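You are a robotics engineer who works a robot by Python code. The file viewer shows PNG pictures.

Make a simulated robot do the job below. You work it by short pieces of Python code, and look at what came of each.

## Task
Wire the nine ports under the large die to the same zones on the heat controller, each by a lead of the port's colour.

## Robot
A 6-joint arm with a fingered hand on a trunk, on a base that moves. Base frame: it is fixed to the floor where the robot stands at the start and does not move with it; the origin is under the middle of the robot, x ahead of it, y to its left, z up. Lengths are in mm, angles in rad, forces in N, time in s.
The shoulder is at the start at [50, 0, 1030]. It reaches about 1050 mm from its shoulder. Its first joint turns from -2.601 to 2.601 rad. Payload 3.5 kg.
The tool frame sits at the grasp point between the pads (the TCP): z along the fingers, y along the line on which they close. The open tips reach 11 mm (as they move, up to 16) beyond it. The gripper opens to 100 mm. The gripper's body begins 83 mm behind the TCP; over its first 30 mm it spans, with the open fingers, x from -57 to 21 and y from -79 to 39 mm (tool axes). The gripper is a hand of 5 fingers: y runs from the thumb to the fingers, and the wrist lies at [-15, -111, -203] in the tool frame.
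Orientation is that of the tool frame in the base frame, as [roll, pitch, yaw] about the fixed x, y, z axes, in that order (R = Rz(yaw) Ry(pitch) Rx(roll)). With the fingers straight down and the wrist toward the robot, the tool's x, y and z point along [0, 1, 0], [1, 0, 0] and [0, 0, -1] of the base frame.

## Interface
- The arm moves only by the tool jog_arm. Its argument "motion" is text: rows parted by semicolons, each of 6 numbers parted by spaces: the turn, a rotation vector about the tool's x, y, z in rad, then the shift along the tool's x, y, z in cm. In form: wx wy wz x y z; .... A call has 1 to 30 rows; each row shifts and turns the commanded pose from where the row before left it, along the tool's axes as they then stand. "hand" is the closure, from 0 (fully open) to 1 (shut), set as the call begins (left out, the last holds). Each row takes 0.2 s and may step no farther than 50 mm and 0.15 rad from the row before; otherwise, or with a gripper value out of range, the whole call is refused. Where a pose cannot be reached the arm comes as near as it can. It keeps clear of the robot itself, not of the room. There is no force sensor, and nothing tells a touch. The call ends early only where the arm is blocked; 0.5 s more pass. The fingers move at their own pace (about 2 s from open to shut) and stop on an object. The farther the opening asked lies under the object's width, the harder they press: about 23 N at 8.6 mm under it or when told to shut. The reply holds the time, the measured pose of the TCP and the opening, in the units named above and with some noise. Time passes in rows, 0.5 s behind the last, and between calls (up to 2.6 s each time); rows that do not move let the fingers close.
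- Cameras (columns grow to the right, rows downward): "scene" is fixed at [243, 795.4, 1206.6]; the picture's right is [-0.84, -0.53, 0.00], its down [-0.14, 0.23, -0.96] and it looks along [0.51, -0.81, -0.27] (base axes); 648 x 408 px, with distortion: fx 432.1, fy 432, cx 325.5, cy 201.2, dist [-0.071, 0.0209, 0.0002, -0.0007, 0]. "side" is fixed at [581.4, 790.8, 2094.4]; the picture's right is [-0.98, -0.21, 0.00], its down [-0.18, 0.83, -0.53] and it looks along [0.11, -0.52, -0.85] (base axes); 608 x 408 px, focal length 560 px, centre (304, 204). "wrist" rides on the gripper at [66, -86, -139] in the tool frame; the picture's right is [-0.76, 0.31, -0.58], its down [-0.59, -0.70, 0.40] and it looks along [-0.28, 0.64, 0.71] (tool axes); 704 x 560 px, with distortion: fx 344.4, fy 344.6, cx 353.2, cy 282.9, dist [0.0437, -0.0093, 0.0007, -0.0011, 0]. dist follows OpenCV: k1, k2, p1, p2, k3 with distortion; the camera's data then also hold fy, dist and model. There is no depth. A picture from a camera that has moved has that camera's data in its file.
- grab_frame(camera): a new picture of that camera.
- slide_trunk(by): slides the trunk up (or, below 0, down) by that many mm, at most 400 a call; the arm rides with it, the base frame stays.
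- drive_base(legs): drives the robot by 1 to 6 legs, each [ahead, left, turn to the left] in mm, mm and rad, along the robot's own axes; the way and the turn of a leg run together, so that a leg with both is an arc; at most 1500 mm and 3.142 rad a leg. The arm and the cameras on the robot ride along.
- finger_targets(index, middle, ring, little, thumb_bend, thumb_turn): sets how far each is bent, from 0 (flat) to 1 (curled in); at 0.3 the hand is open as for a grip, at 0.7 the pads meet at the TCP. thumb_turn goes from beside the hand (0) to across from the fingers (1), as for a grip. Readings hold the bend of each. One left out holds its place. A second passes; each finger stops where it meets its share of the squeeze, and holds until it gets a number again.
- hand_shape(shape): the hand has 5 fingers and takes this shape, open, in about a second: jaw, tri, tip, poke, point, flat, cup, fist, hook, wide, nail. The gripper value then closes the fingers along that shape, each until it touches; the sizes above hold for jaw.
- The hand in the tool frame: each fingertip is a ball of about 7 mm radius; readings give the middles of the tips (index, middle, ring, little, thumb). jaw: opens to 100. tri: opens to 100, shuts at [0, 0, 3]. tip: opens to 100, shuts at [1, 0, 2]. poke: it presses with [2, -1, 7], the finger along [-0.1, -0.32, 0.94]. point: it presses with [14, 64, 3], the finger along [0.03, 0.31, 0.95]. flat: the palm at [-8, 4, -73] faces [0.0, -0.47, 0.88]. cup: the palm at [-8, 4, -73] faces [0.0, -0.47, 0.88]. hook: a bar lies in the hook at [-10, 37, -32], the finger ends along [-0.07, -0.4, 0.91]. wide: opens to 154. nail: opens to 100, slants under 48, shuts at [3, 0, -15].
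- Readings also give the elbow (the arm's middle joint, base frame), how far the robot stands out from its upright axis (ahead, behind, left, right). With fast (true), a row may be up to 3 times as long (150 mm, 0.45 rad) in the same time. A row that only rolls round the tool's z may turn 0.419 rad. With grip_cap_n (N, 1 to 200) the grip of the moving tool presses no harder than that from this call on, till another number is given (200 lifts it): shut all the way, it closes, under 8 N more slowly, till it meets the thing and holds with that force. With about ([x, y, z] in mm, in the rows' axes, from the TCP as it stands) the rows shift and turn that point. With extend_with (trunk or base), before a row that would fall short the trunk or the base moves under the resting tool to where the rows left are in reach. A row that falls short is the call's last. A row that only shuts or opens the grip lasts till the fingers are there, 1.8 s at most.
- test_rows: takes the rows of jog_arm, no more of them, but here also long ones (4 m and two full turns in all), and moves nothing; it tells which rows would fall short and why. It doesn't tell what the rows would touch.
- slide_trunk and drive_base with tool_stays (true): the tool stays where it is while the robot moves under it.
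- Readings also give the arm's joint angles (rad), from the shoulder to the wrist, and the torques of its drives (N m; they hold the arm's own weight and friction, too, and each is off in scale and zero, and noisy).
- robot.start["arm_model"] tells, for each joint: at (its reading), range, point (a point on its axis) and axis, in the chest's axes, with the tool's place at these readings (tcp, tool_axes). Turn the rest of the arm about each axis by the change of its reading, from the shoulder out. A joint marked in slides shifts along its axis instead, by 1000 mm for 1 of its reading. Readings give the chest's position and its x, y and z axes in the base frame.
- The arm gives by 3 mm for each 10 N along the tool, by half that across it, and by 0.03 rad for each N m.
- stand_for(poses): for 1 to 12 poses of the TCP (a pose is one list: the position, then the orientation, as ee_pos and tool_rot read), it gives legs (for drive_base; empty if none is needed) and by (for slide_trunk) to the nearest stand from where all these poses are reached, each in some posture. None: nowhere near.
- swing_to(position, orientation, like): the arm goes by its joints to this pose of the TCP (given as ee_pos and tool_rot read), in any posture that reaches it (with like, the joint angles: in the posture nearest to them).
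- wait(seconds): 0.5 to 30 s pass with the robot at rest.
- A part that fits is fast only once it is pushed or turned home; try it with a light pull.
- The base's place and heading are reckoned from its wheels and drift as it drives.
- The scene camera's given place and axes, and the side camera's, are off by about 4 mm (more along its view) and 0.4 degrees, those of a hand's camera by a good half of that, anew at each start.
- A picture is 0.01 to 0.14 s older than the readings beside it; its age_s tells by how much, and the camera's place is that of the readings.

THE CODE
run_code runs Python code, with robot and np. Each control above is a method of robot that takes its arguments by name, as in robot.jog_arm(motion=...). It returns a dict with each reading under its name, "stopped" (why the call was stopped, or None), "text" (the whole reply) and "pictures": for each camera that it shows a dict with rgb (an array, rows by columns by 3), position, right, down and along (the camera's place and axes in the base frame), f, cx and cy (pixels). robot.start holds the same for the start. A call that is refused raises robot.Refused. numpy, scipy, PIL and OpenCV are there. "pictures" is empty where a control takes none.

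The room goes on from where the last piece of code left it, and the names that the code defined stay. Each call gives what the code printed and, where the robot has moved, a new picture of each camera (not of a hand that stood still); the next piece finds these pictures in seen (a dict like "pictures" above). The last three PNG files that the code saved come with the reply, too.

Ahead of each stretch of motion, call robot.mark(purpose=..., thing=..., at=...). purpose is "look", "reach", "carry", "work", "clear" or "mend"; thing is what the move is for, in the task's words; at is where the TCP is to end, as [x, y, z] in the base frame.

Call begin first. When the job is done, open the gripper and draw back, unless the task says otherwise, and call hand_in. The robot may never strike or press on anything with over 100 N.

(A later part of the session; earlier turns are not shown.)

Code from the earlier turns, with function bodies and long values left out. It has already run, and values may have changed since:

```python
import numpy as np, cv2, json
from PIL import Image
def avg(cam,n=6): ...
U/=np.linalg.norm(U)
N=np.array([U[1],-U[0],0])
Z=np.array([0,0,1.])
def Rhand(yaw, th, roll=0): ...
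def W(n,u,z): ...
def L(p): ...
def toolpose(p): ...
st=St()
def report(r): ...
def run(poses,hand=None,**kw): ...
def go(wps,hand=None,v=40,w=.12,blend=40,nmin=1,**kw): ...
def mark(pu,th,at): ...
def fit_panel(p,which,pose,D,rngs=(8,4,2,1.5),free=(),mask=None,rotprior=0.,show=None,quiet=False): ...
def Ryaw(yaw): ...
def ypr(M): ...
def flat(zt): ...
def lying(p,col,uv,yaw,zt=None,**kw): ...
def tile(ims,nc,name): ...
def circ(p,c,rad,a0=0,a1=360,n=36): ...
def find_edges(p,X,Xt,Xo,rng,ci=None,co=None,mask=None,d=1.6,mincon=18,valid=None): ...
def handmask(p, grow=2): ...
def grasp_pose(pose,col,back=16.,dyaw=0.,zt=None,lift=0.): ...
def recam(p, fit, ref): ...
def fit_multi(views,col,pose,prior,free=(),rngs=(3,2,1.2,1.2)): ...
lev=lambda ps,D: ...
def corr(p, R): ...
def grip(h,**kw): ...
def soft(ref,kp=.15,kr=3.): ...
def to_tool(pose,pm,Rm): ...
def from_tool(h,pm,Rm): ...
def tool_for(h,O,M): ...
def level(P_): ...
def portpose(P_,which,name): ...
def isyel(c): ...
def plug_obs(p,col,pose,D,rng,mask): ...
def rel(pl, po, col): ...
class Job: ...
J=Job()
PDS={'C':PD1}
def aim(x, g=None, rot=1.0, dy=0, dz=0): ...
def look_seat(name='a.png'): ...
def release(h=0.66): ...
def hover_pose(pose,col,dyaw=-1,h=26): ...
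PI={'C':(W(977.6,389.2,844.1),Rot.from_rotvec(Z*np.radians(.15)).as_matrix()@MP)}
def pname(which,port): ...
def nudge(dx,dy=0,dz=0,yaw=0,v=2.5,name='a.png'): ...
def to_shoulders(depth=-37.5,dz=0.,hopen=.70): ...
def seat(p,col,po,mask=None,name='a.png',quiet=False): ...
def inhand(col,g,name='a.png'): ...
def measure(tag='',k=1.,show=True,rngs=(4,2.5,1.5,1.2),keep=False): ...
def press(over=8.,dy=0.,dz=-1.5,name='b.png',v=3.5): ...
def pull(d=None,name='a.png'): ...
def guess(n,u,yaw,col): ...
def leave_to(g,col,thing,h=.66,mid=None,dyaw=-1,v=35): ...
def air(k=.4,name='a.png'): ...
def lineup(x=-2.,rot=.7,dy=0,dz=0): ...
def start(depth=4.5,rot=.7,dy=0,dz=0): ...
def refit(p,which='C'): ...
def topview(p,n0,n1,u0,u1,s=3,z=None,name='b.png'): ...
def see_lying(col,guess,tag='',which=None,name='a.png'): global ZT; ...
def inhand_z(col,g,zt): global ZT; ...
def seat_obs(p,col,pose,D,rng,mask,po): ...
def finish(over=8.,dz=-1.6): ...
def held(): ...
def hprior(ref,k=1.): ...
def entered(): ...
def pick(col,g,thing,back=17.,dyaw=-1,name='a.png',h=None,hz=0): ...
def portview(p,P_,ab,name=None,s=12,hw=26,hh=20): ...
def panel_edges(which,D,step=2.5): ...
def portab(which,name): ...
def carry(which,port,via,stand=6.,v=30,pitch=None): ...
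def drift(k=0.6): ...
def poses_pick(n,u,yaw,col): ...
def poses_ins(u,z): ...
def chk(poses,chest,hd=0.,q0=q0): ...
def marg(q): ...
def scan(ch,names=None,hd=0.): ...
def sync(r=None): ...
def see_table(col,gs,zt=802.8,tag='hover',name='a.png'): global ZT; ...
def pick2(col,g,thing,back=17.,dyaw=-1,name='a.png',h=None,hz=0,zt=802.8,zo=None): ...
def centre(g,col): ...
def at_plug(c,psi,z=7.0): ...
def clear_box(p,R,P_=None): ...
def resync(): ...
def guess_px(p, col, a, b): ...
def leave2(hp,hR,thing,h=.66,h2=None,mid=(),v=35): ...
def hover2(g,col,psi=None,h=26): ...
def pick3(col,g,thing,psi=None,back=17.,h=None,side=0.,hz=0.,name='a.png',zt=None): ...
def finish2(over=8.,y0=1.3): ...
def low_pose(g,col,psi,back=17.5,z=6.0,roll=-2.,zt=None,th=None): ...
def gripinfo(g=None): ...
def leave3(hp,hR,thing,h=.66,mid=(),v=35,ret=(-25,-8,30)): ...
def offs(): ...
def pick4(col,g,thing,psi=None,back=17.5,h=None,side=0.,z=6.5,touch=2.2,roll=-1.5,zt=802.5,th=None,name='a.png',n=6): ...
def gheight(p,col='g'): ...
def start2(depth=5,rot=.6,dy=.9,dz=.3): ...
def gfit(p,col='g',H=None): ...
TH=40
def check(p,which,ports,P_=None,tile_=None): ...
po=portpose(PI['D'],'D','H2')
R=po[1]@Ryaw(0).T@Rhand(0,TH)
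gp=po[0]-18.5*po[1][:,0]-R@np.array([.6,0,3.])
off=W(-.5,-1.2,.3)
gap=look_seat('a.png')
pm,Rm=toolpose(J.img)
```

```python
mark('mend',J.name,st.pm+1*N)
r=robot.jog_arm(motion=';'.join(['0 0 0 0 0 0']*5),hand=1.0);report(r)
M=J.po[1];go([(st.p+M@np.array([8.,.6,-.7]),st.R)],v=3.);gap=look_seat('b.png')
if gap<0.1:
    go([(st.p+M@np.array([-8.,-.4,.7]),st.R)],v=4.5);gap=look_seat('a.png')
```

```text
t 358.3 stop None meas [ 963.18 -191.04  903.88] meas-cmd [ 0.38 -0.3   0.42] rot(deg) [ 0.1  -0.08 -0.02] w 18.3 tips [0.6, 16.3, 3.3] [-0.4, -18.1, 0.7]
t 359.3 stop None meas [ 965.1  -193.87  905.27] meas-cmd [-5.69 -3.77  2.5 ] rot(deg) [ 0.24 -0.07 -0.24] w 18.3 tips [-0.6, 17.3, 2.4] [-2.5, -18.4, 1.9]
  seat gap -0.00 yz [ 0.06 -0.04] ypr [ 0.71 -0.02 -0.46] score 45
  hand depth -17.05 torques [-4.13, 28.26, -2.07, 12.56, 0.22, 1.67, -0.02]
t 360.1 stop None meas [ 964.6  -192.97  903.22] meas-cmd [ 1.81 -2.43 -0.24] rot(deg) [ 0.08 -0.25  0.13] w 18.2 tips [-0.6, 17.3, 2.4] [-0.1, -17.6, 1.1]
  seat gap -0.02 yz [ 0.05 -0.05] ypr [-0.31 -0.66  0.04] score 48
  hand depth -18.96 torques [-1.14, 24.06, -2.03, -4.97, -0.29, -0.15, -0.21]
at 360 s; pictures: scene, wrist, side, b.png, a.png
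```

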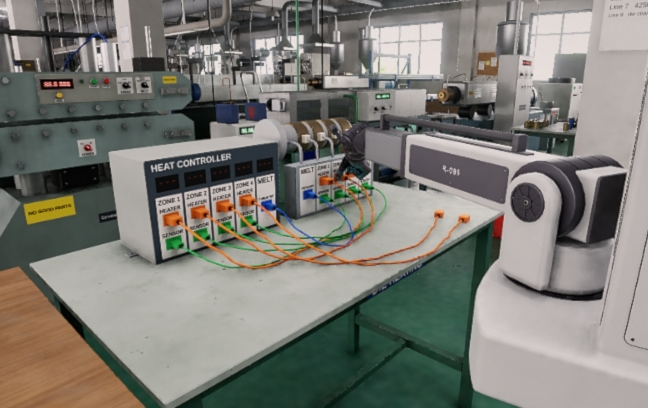

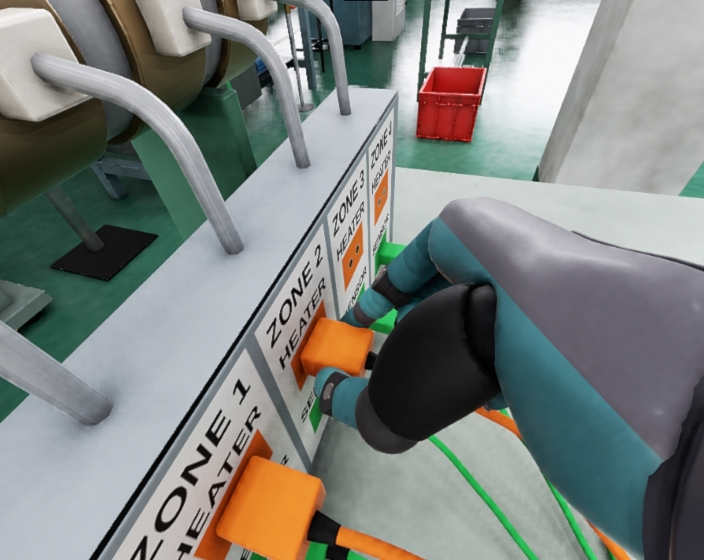

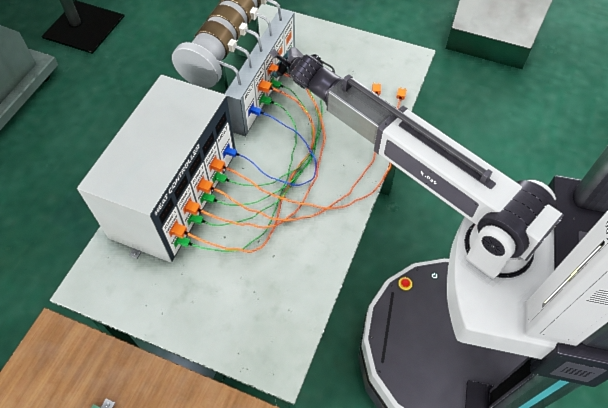

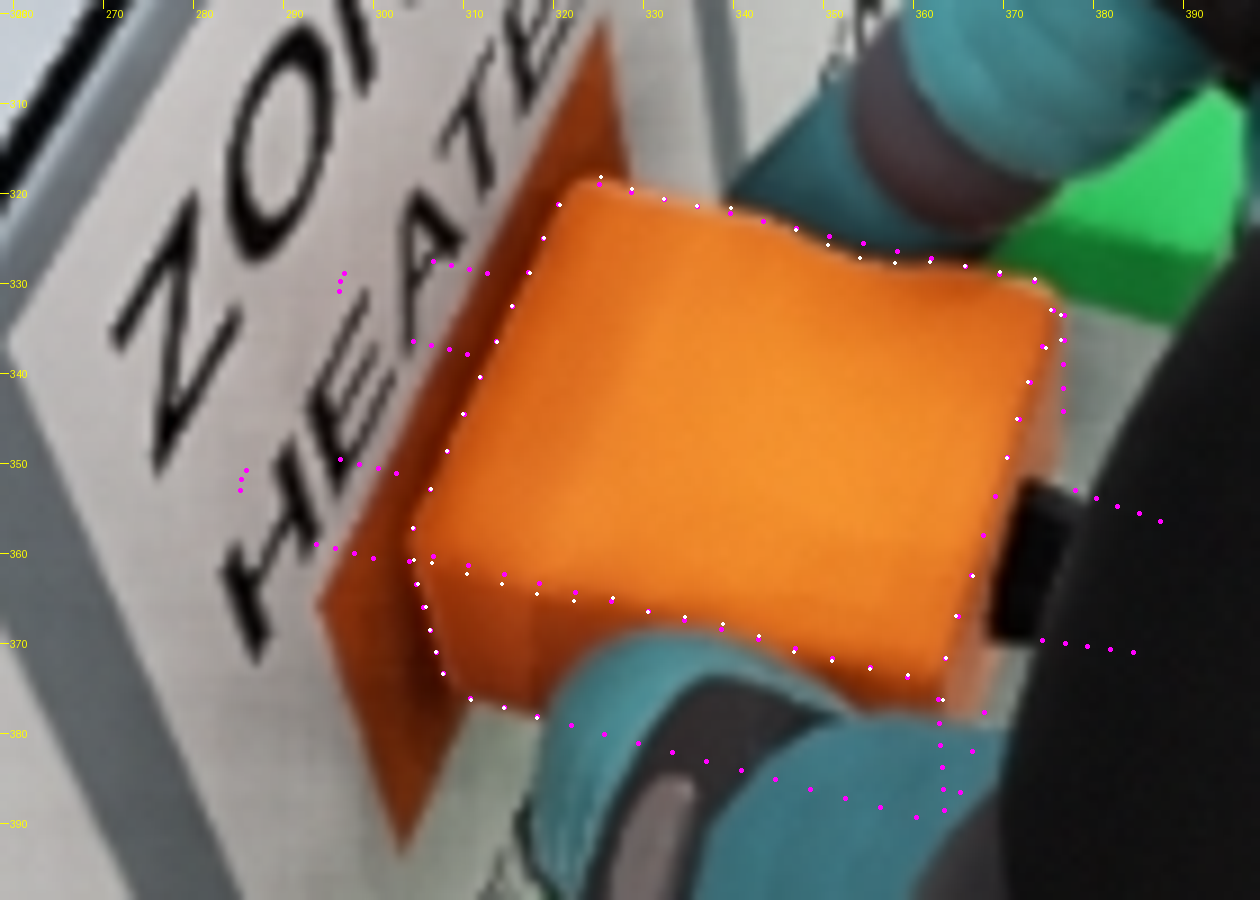

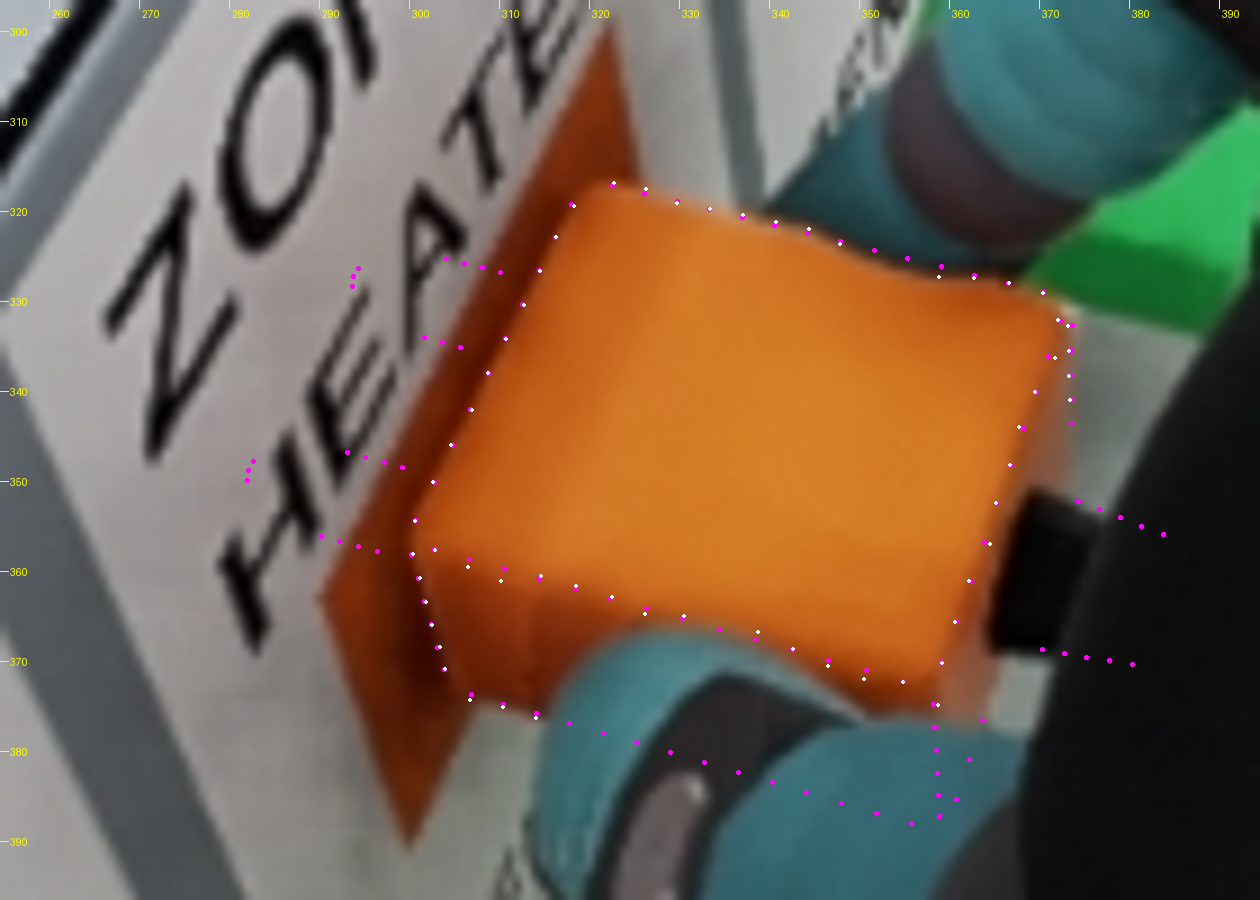

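```python
ZT=802.5;g=guess(688,-321,-72,'o');hp,hR=hover2(g,'o')
leave3(hp,hR,'right plug of the zone 3 heater lead',h=.62,mid=[(W(810,-265,925),Rhand(-35,TH))],ret=(-27,-3,30))
J.col='o';g=see_table('o',g,802.5);print(L(np.array(st.r['ee_pos'])),L(st.pm))
ps=avg('side');topview(ps,540,1000,-380,420,s=2,z=802.8,name='c.png')
```

```text
t 361.9 stop None meas [ 963.95 -192.23  903.37] meas-cmd [ 1.16 -1.7  -0.09] rot(deg) [ 0.15 -0.17 -0.03] w 36.9 tips [0.2, 26.1, 4.7] [0.0, -27.1, 2.4]
t 365.2 stop None meas [ 686.11 -311.89  837.64] meas-cmd [ 1.98 -2.97 -0.93] rot(deg) [-0.13  0.17 -0.37] w 38.0 tips [0.2, 26.1, 4.7] [0.0, -27.1, 2.4]
plug o n 69 mad 0.21 front [ 693.2  -335.02  810.7 ] ypr [-70.82   0.     0.  ]
  free fit vs flat [14.26 -1.51 -2.99] [0.09 0.74 0.21]
[ 685.82 -307.89  839.2 ] [ 686.11 -311.89  837.64]
at 365 s; pictures: scene, wrist, side, a.png, c.png
```

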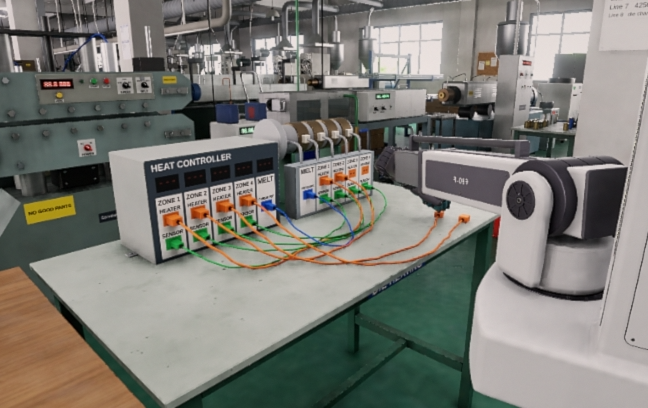

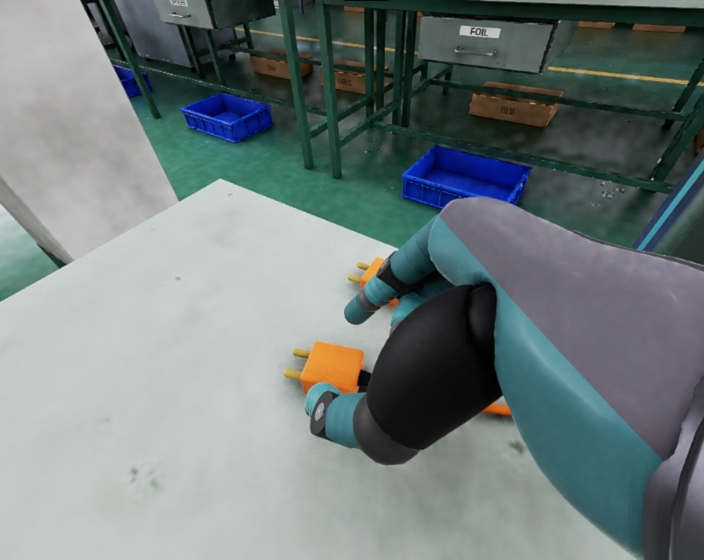

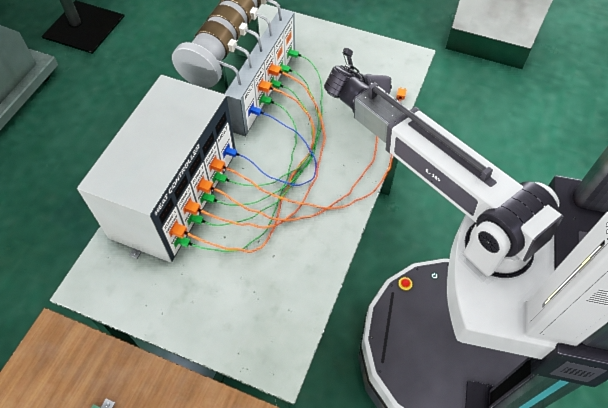

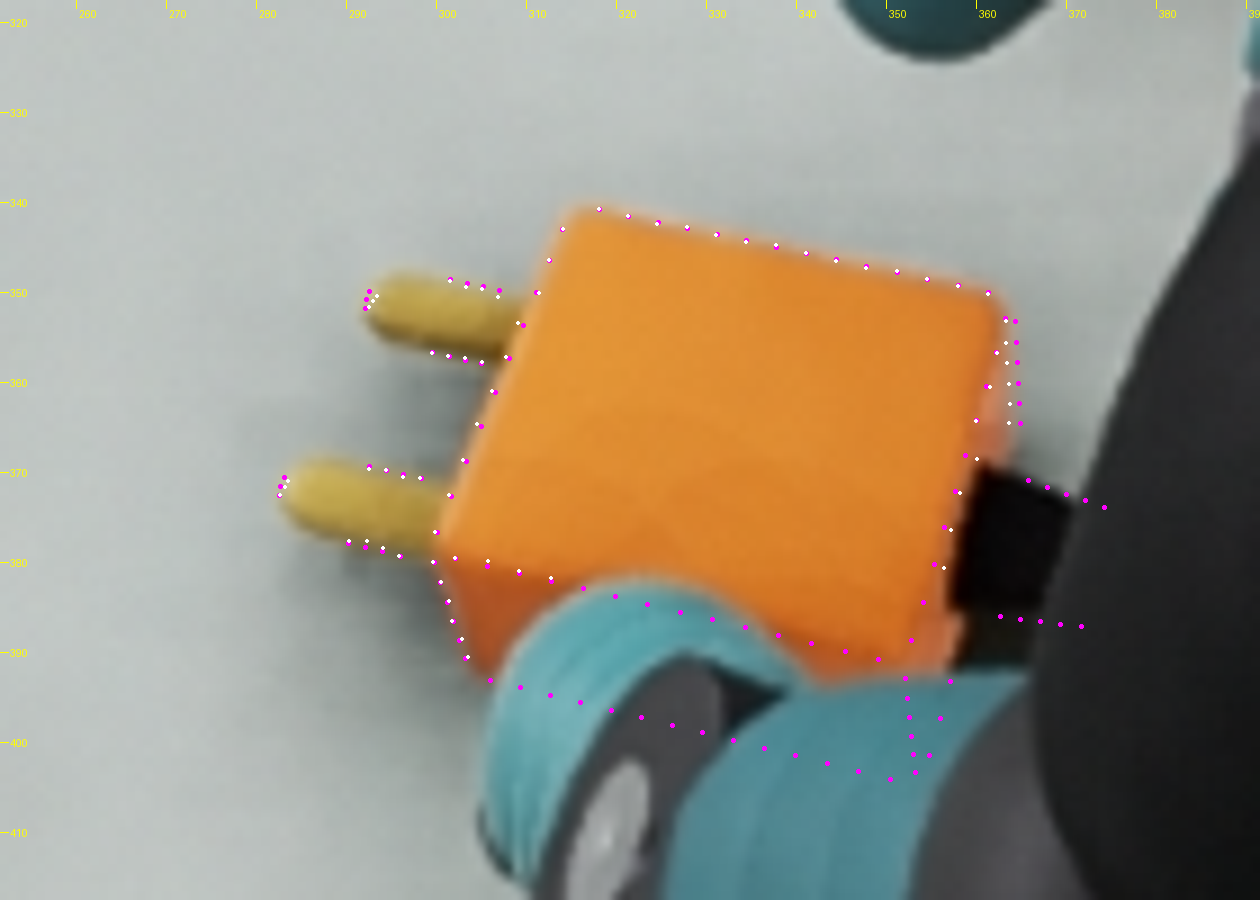

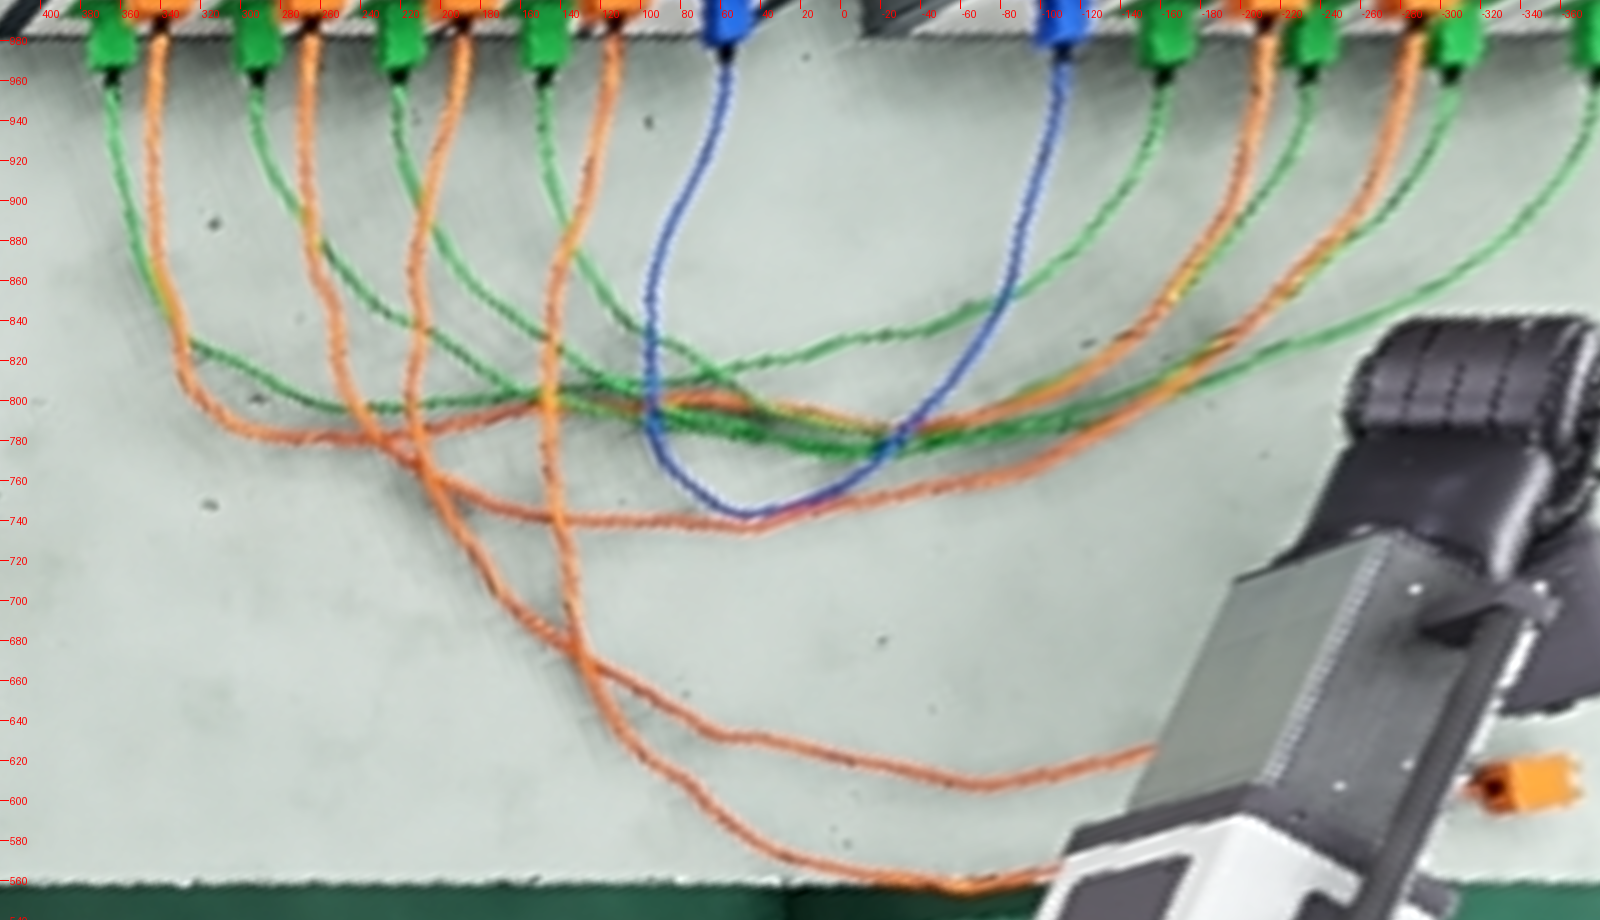

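```python
import inspect
print(L(g[0]),ypr(g[1]),L(st.pm))
g1_=pick4('o',g,'zone 3 heater lead, die-side plug',z=7.2,touch=0,back=17.5,roll=-1,n=5,name='b.png')
```

```text
[ 693.2  -335.02  810.7 ] [-70.82   0.     0.  ] [ 686.11 -311.89  837.64]
{'cam': 203.0, 'wrist': 174.8, 'thumb': 235.0, 'base': 224.7, 'knuckle': 329.9}
t 366.3 stop None meas [ 686.01 -314.3   812.82] meas-cmd [-0.73  1.92  1.21] rot(deg) [ 0.36 -0.16  0.27] w 38.0 tips [0.2, 26.1, 4.7] [0.0, -27.1, 2.4]
[-0.21, 24.91, -1.64, -7.32, -0.99, -0.44, -0.32]
t 368.5 stop None meas [ 686.07 -314.3   813.06] meas-cmd [-0.67  1.92  1.44] rot(deg) [ 0.4  -0.17  0.29] w 22.4 tips [1.9, 16.6, 2.6] [0.1, -17.8, 1.9]
plug o n 81 mad 0.26 front [ 694.61 -333.53  810.7 ] ypr [-67.63   0.     0.  ]
  free fit vs flat [13.22 -0.45 -1.12] [-0.63  1.88  1.18]
  tips in plug frame [array([-19.1, -17.4,   1.8]), array([-18.5,  17.1,   0.7])]
  tips in plug frame [array([-19. , -17.2,   2.2]), array([-18.8,  17.2,   0.4])]
  tip distance 34.4
  centre in tool [ 2.28 -0.84  5.13] True
at 369 s; pictures: scene, wrist, side, b.png
```

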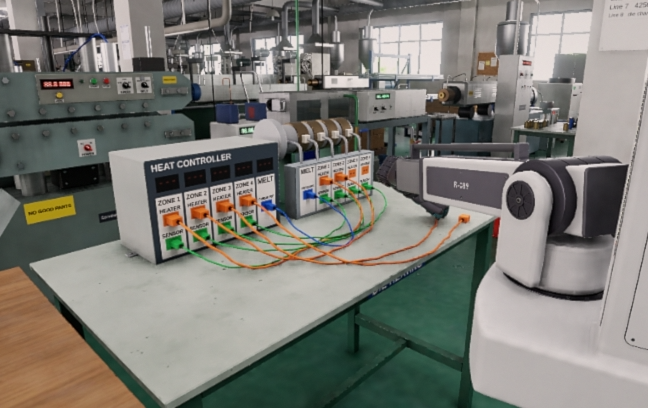

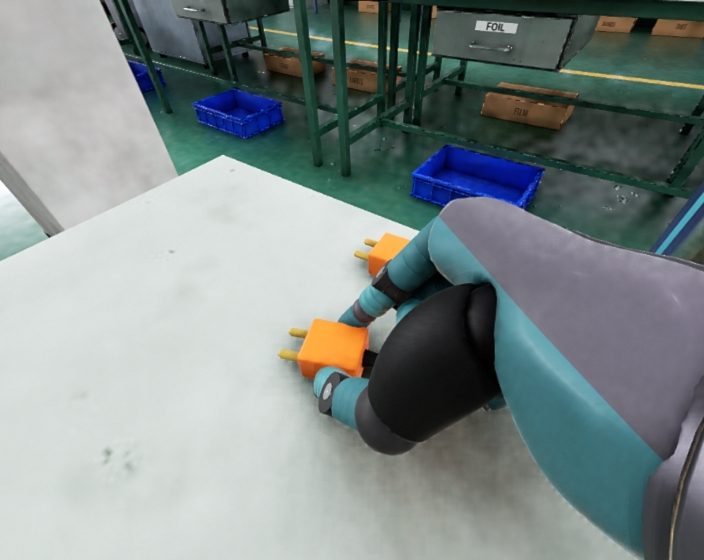

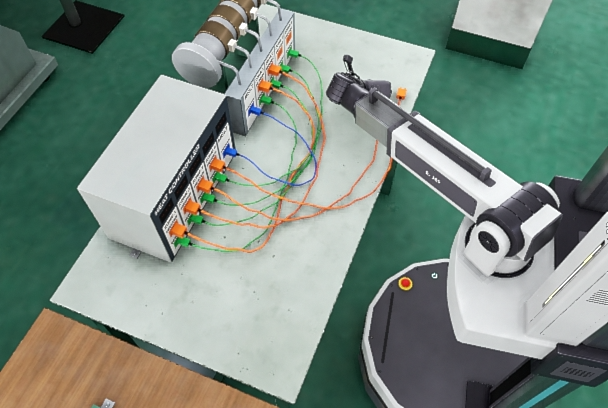

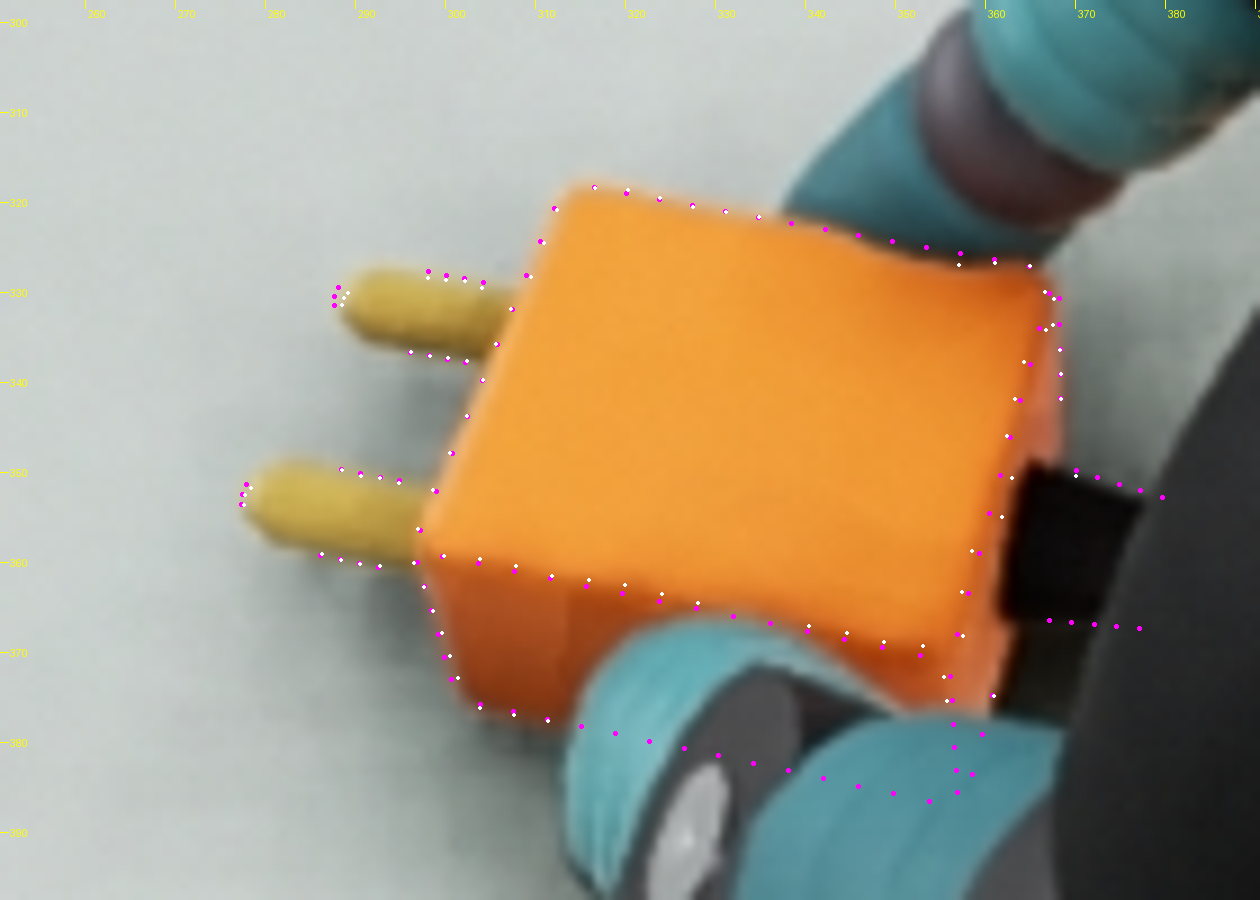

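```python
if held():
    J.H=to_tool(gfit(J.img,'o'),*toolpose(J.img))
    carry('D','H3',via=lambda tp,tR:[(st.p+45*Z+5*U,st.R),(W(780,-300,935),Rhand(-50,TH)),(W(865,-275,935),Rhand(-12,TH)),(tp-28*N+8*Z-3*U,tR)],stand=6.,v=32,pitch=2.5)
```

```text
tip distance 34.4
t 371.9 stop None meas [ 942.17 -263.23  904.06] meas-cmd [-0.92 -0.92 -0.17] rot(deg) [-0.34 -0.15 -0.19] w 22.4 tips [0.9, 15.9, 3.0] [1.5, -18.7, 1.4]
panel D n 497 mad 0.07 O [981.4  -53.1  844.95] rot [ 0.16 -0.12  0.27]
  tip [-4.77 -0.52  0.63] ypr [-1.84 -2.66  0.6 ] | free [-5.09  0.37  2.02] [-1.37 -3.03  1.02] | carried [-5.84  0.36 -2.32] n 76
at 372 s; pictures: scene, wrist, side, a.png
```

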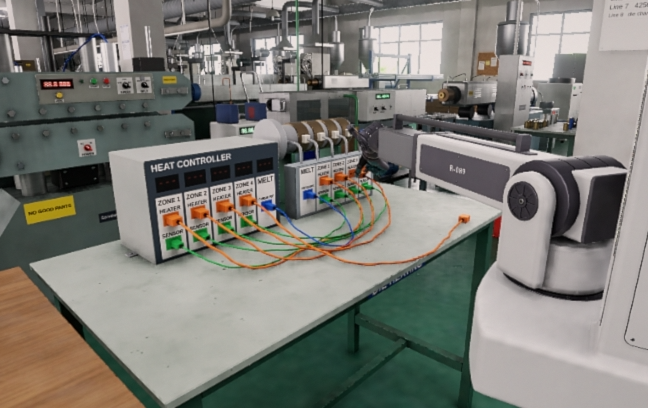

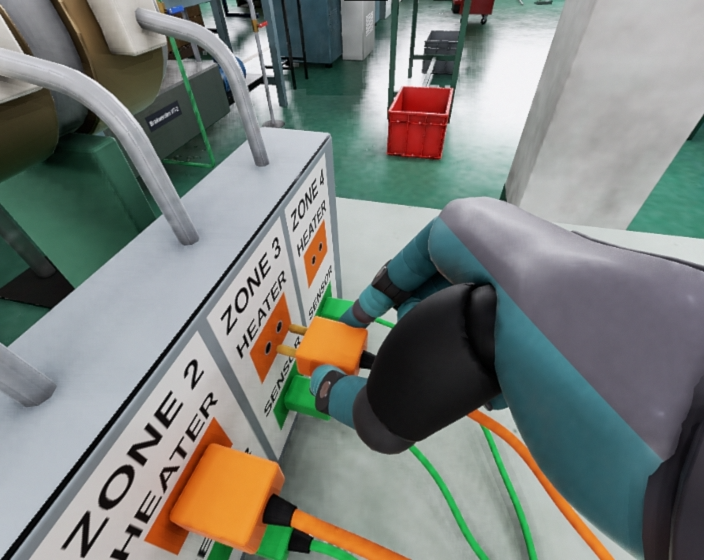

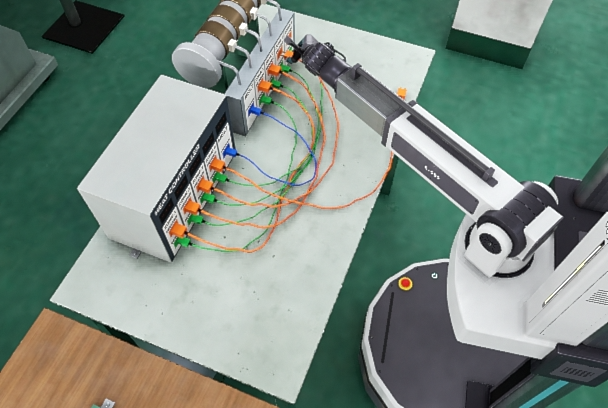

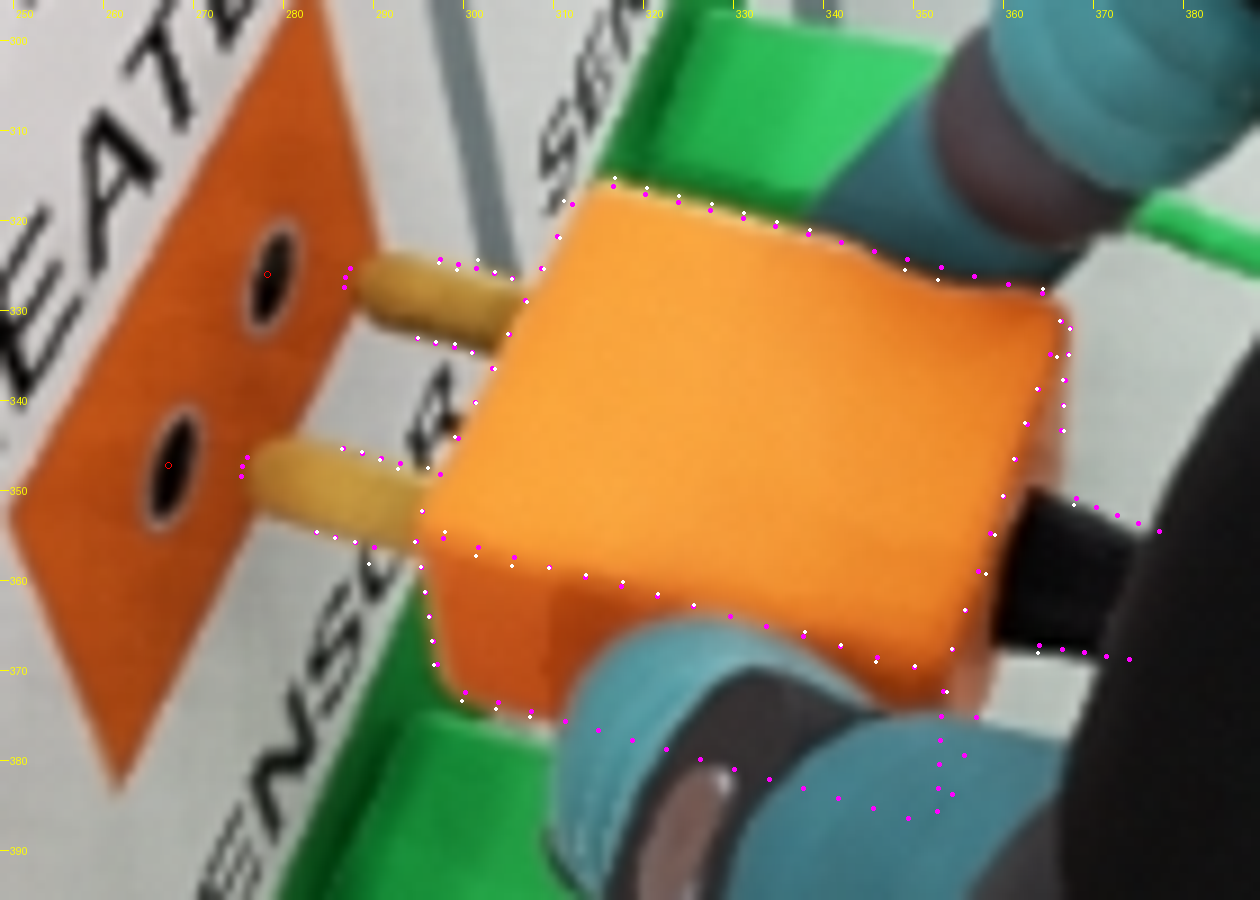

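```python
J.H=to_tool(J.g,*toolpose(J.img))
start2(5.3,rot=.8,dy=.8,dz=.3);print(entered())
```

```text
t 373.7 stop None meas [ 951.03 -260.89  905.99] meas-cmd [-2.19  0.94  0.75] rot(deg) [-0.49 -0.14 -0.1 ] w 22.6 tips [0.9, 15.9, 3.0] [1.0, -17.8, 1.5]
[-1.7, 29.0, -2.35, 0.92, -0.17, 0.59, -0.19]
panel D n 482 mad 0.07 O [981.74 -51.02 845.54] rot [ 0.15 -0.05  0.42]
  tip [1.9  1.5  0.85] ypr [-0.16 -0.93 -0.46] | free [1.87 1.63 1.06] [-0.05 -1.02 -0.82] | carried [3.12 0.62 0.71] n 68
False
at 374 s; pictures: scene, wrist, side, a.png
```

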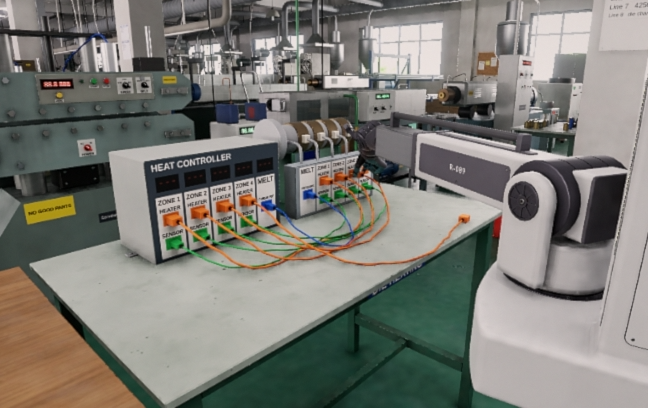

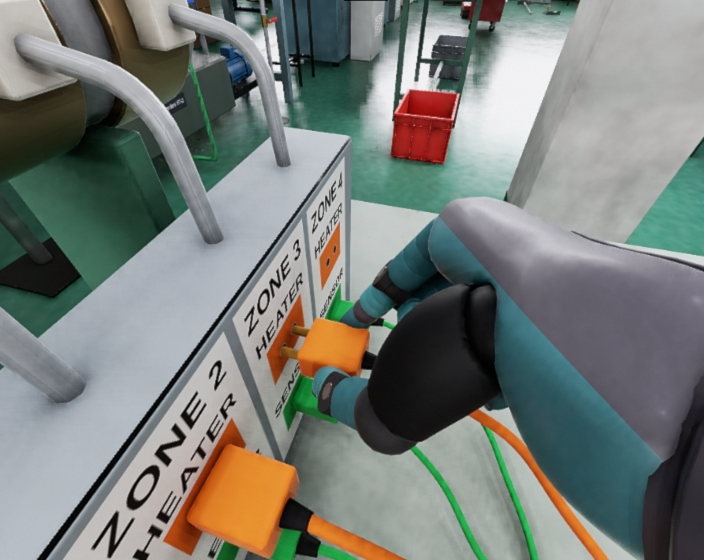

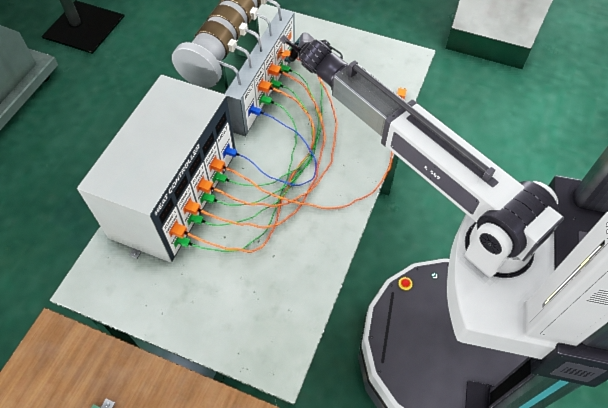

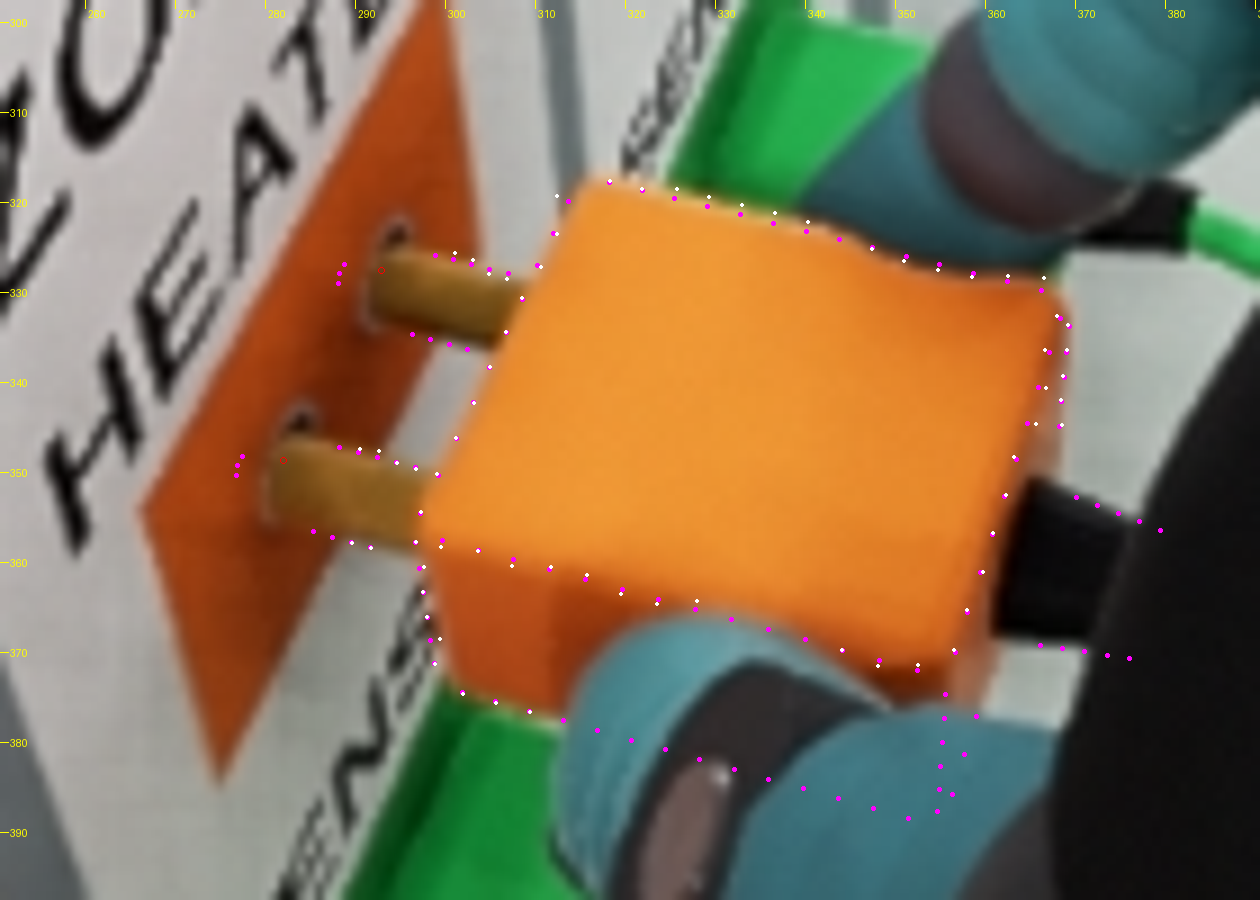

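```python
M=J.po[1];tp=st.p+M@np.array([2.0,-1.8,-.7]);mark('work',J.name,st.pm+M@np.array([3,-1.3,-.5]))
run([(st.p+M@np.array([.2,-1.3,-.5]),st.R),(tp,st.R)]);print(st.r['joint torques']);measure();print(entered())
```

```text
t 374.3 stop None meas [ 953.61 -262.15  905.43] meas-cmd [-1.62  1.47  0.89] rot(deg) [-0.43 -0.22 -0.16] w 22.6 tips [0.9, 15.9, 3.0] [0.0, -17.8, 2.2]
[-0.84, 28.27, -1.25, 2.17, -0.42, 0.74, -0.23]
panel D n 470 mad 0.08 O [982.94 -51.2  845.12] rot [ 0.14 -0.13  0.24]
  tip [3.84 0.8  0.47] ypr [ 1.02 -0.31  0.53] | free [3.66 1.27 1.22] [ 1.18 -0.46  0.64] | carried [ 5.24 -0.5   0.53] n 66
True
at 374 s; pictures: scene, wrist, side, a.png
```

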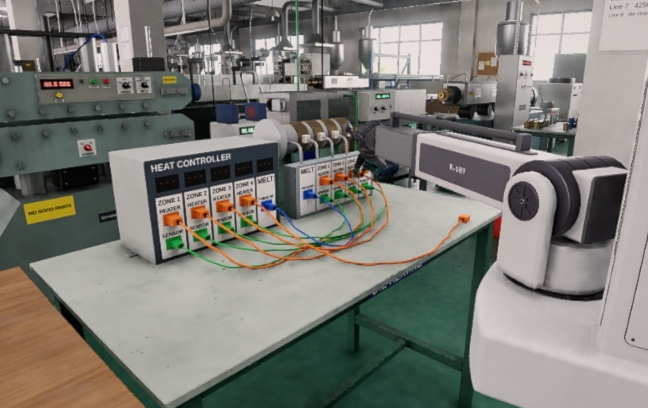

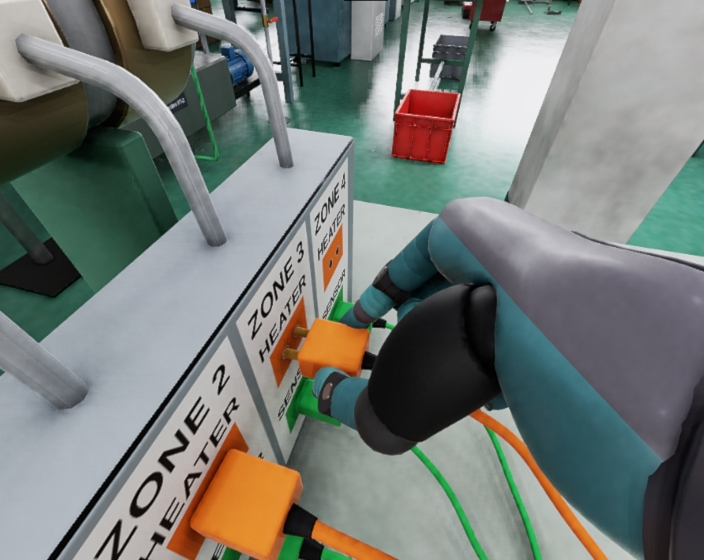

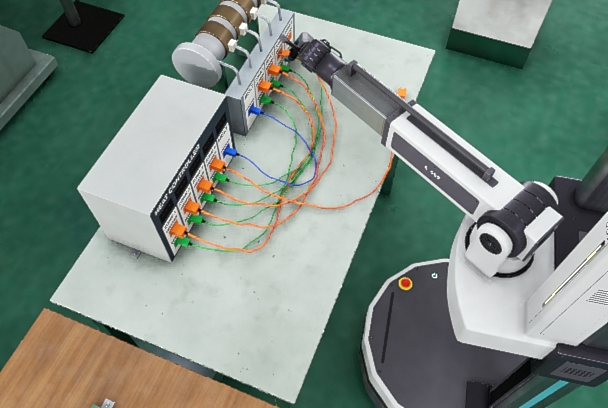

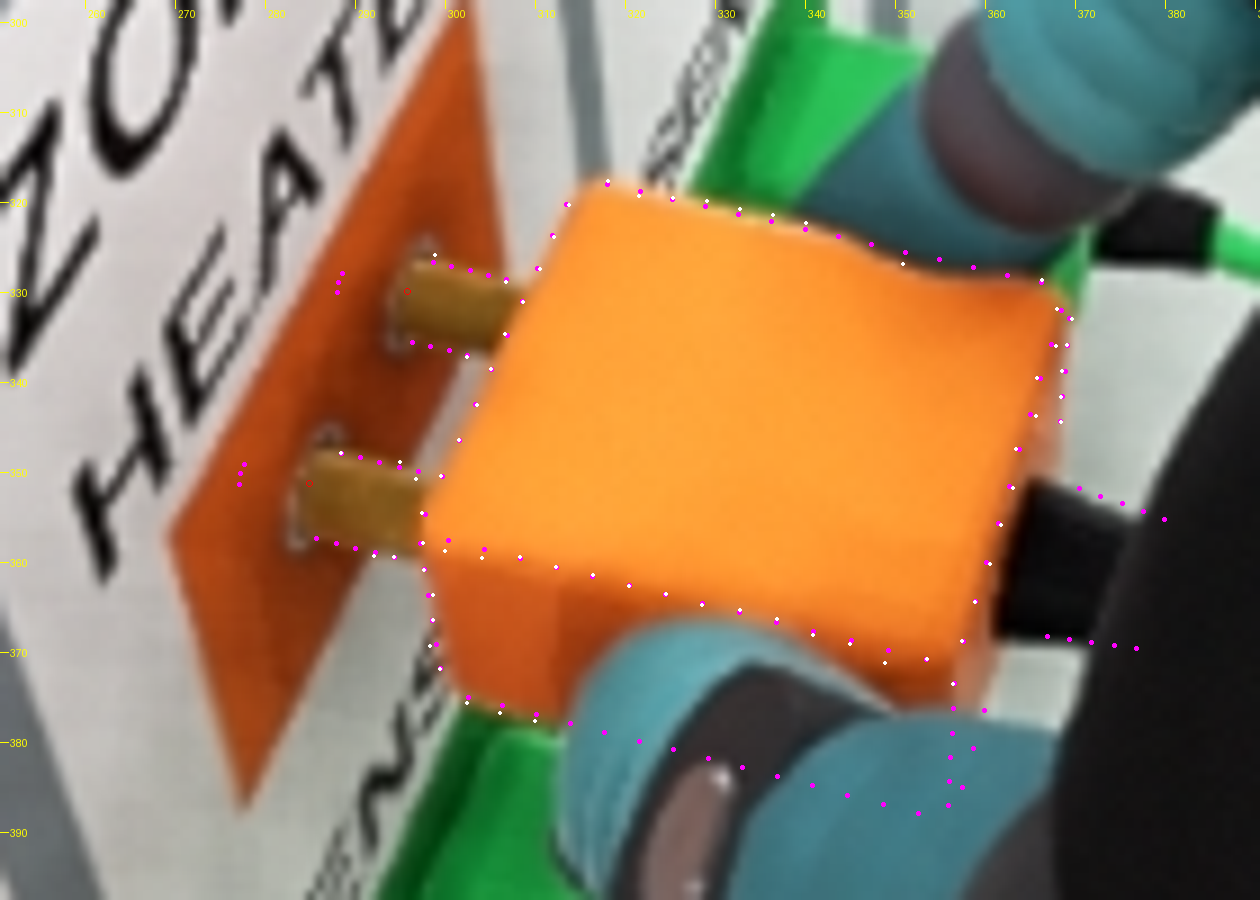

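```python
gap=press(8.,dy=2.0,dz=-.7)
if gap<0.4: pull(10.5)
```

```text
t 376.4 stop None meas [ 965.82 -262.13  905.29] meas-cmd [-6.76 -0.59  1.41] rot(deg) [-0.25  0.07 -0.3 ] w 23.1 tips [-0.2, 17.2, 2.7] [-2.2, -17.3, 2.9]
  seat gap -0.14 yz [ 0.13 -0.04] ypr [ 0.59 -0.35 -0.11] score 44
  hand depth -17.70 torques [-6.17, 29.17, -1.53, 19.53, 0.64, 2.3, 0.12]
t 377.5 stop None meas [ 964.35 -260.88  904.21] meas-cmd [ 2.26  1.73 -0.35] rot(deg) [-0.45 -0.32  0.04] w 22.9 tips [-0.2, 17.2, 2.7] [0.5, -17.5, 1.7]
  seat gap -0.16 yz [ 0.14 -0.07] ypr [ 0.68 -1.22  0.23] score 46
  hand depth -19.97 torques [1.05, 24.23, -1.44, -6.11, -0.48, -0.53, -0.49]
at 377 s; pictures: scene, wrist, side, b.png, a.png
```

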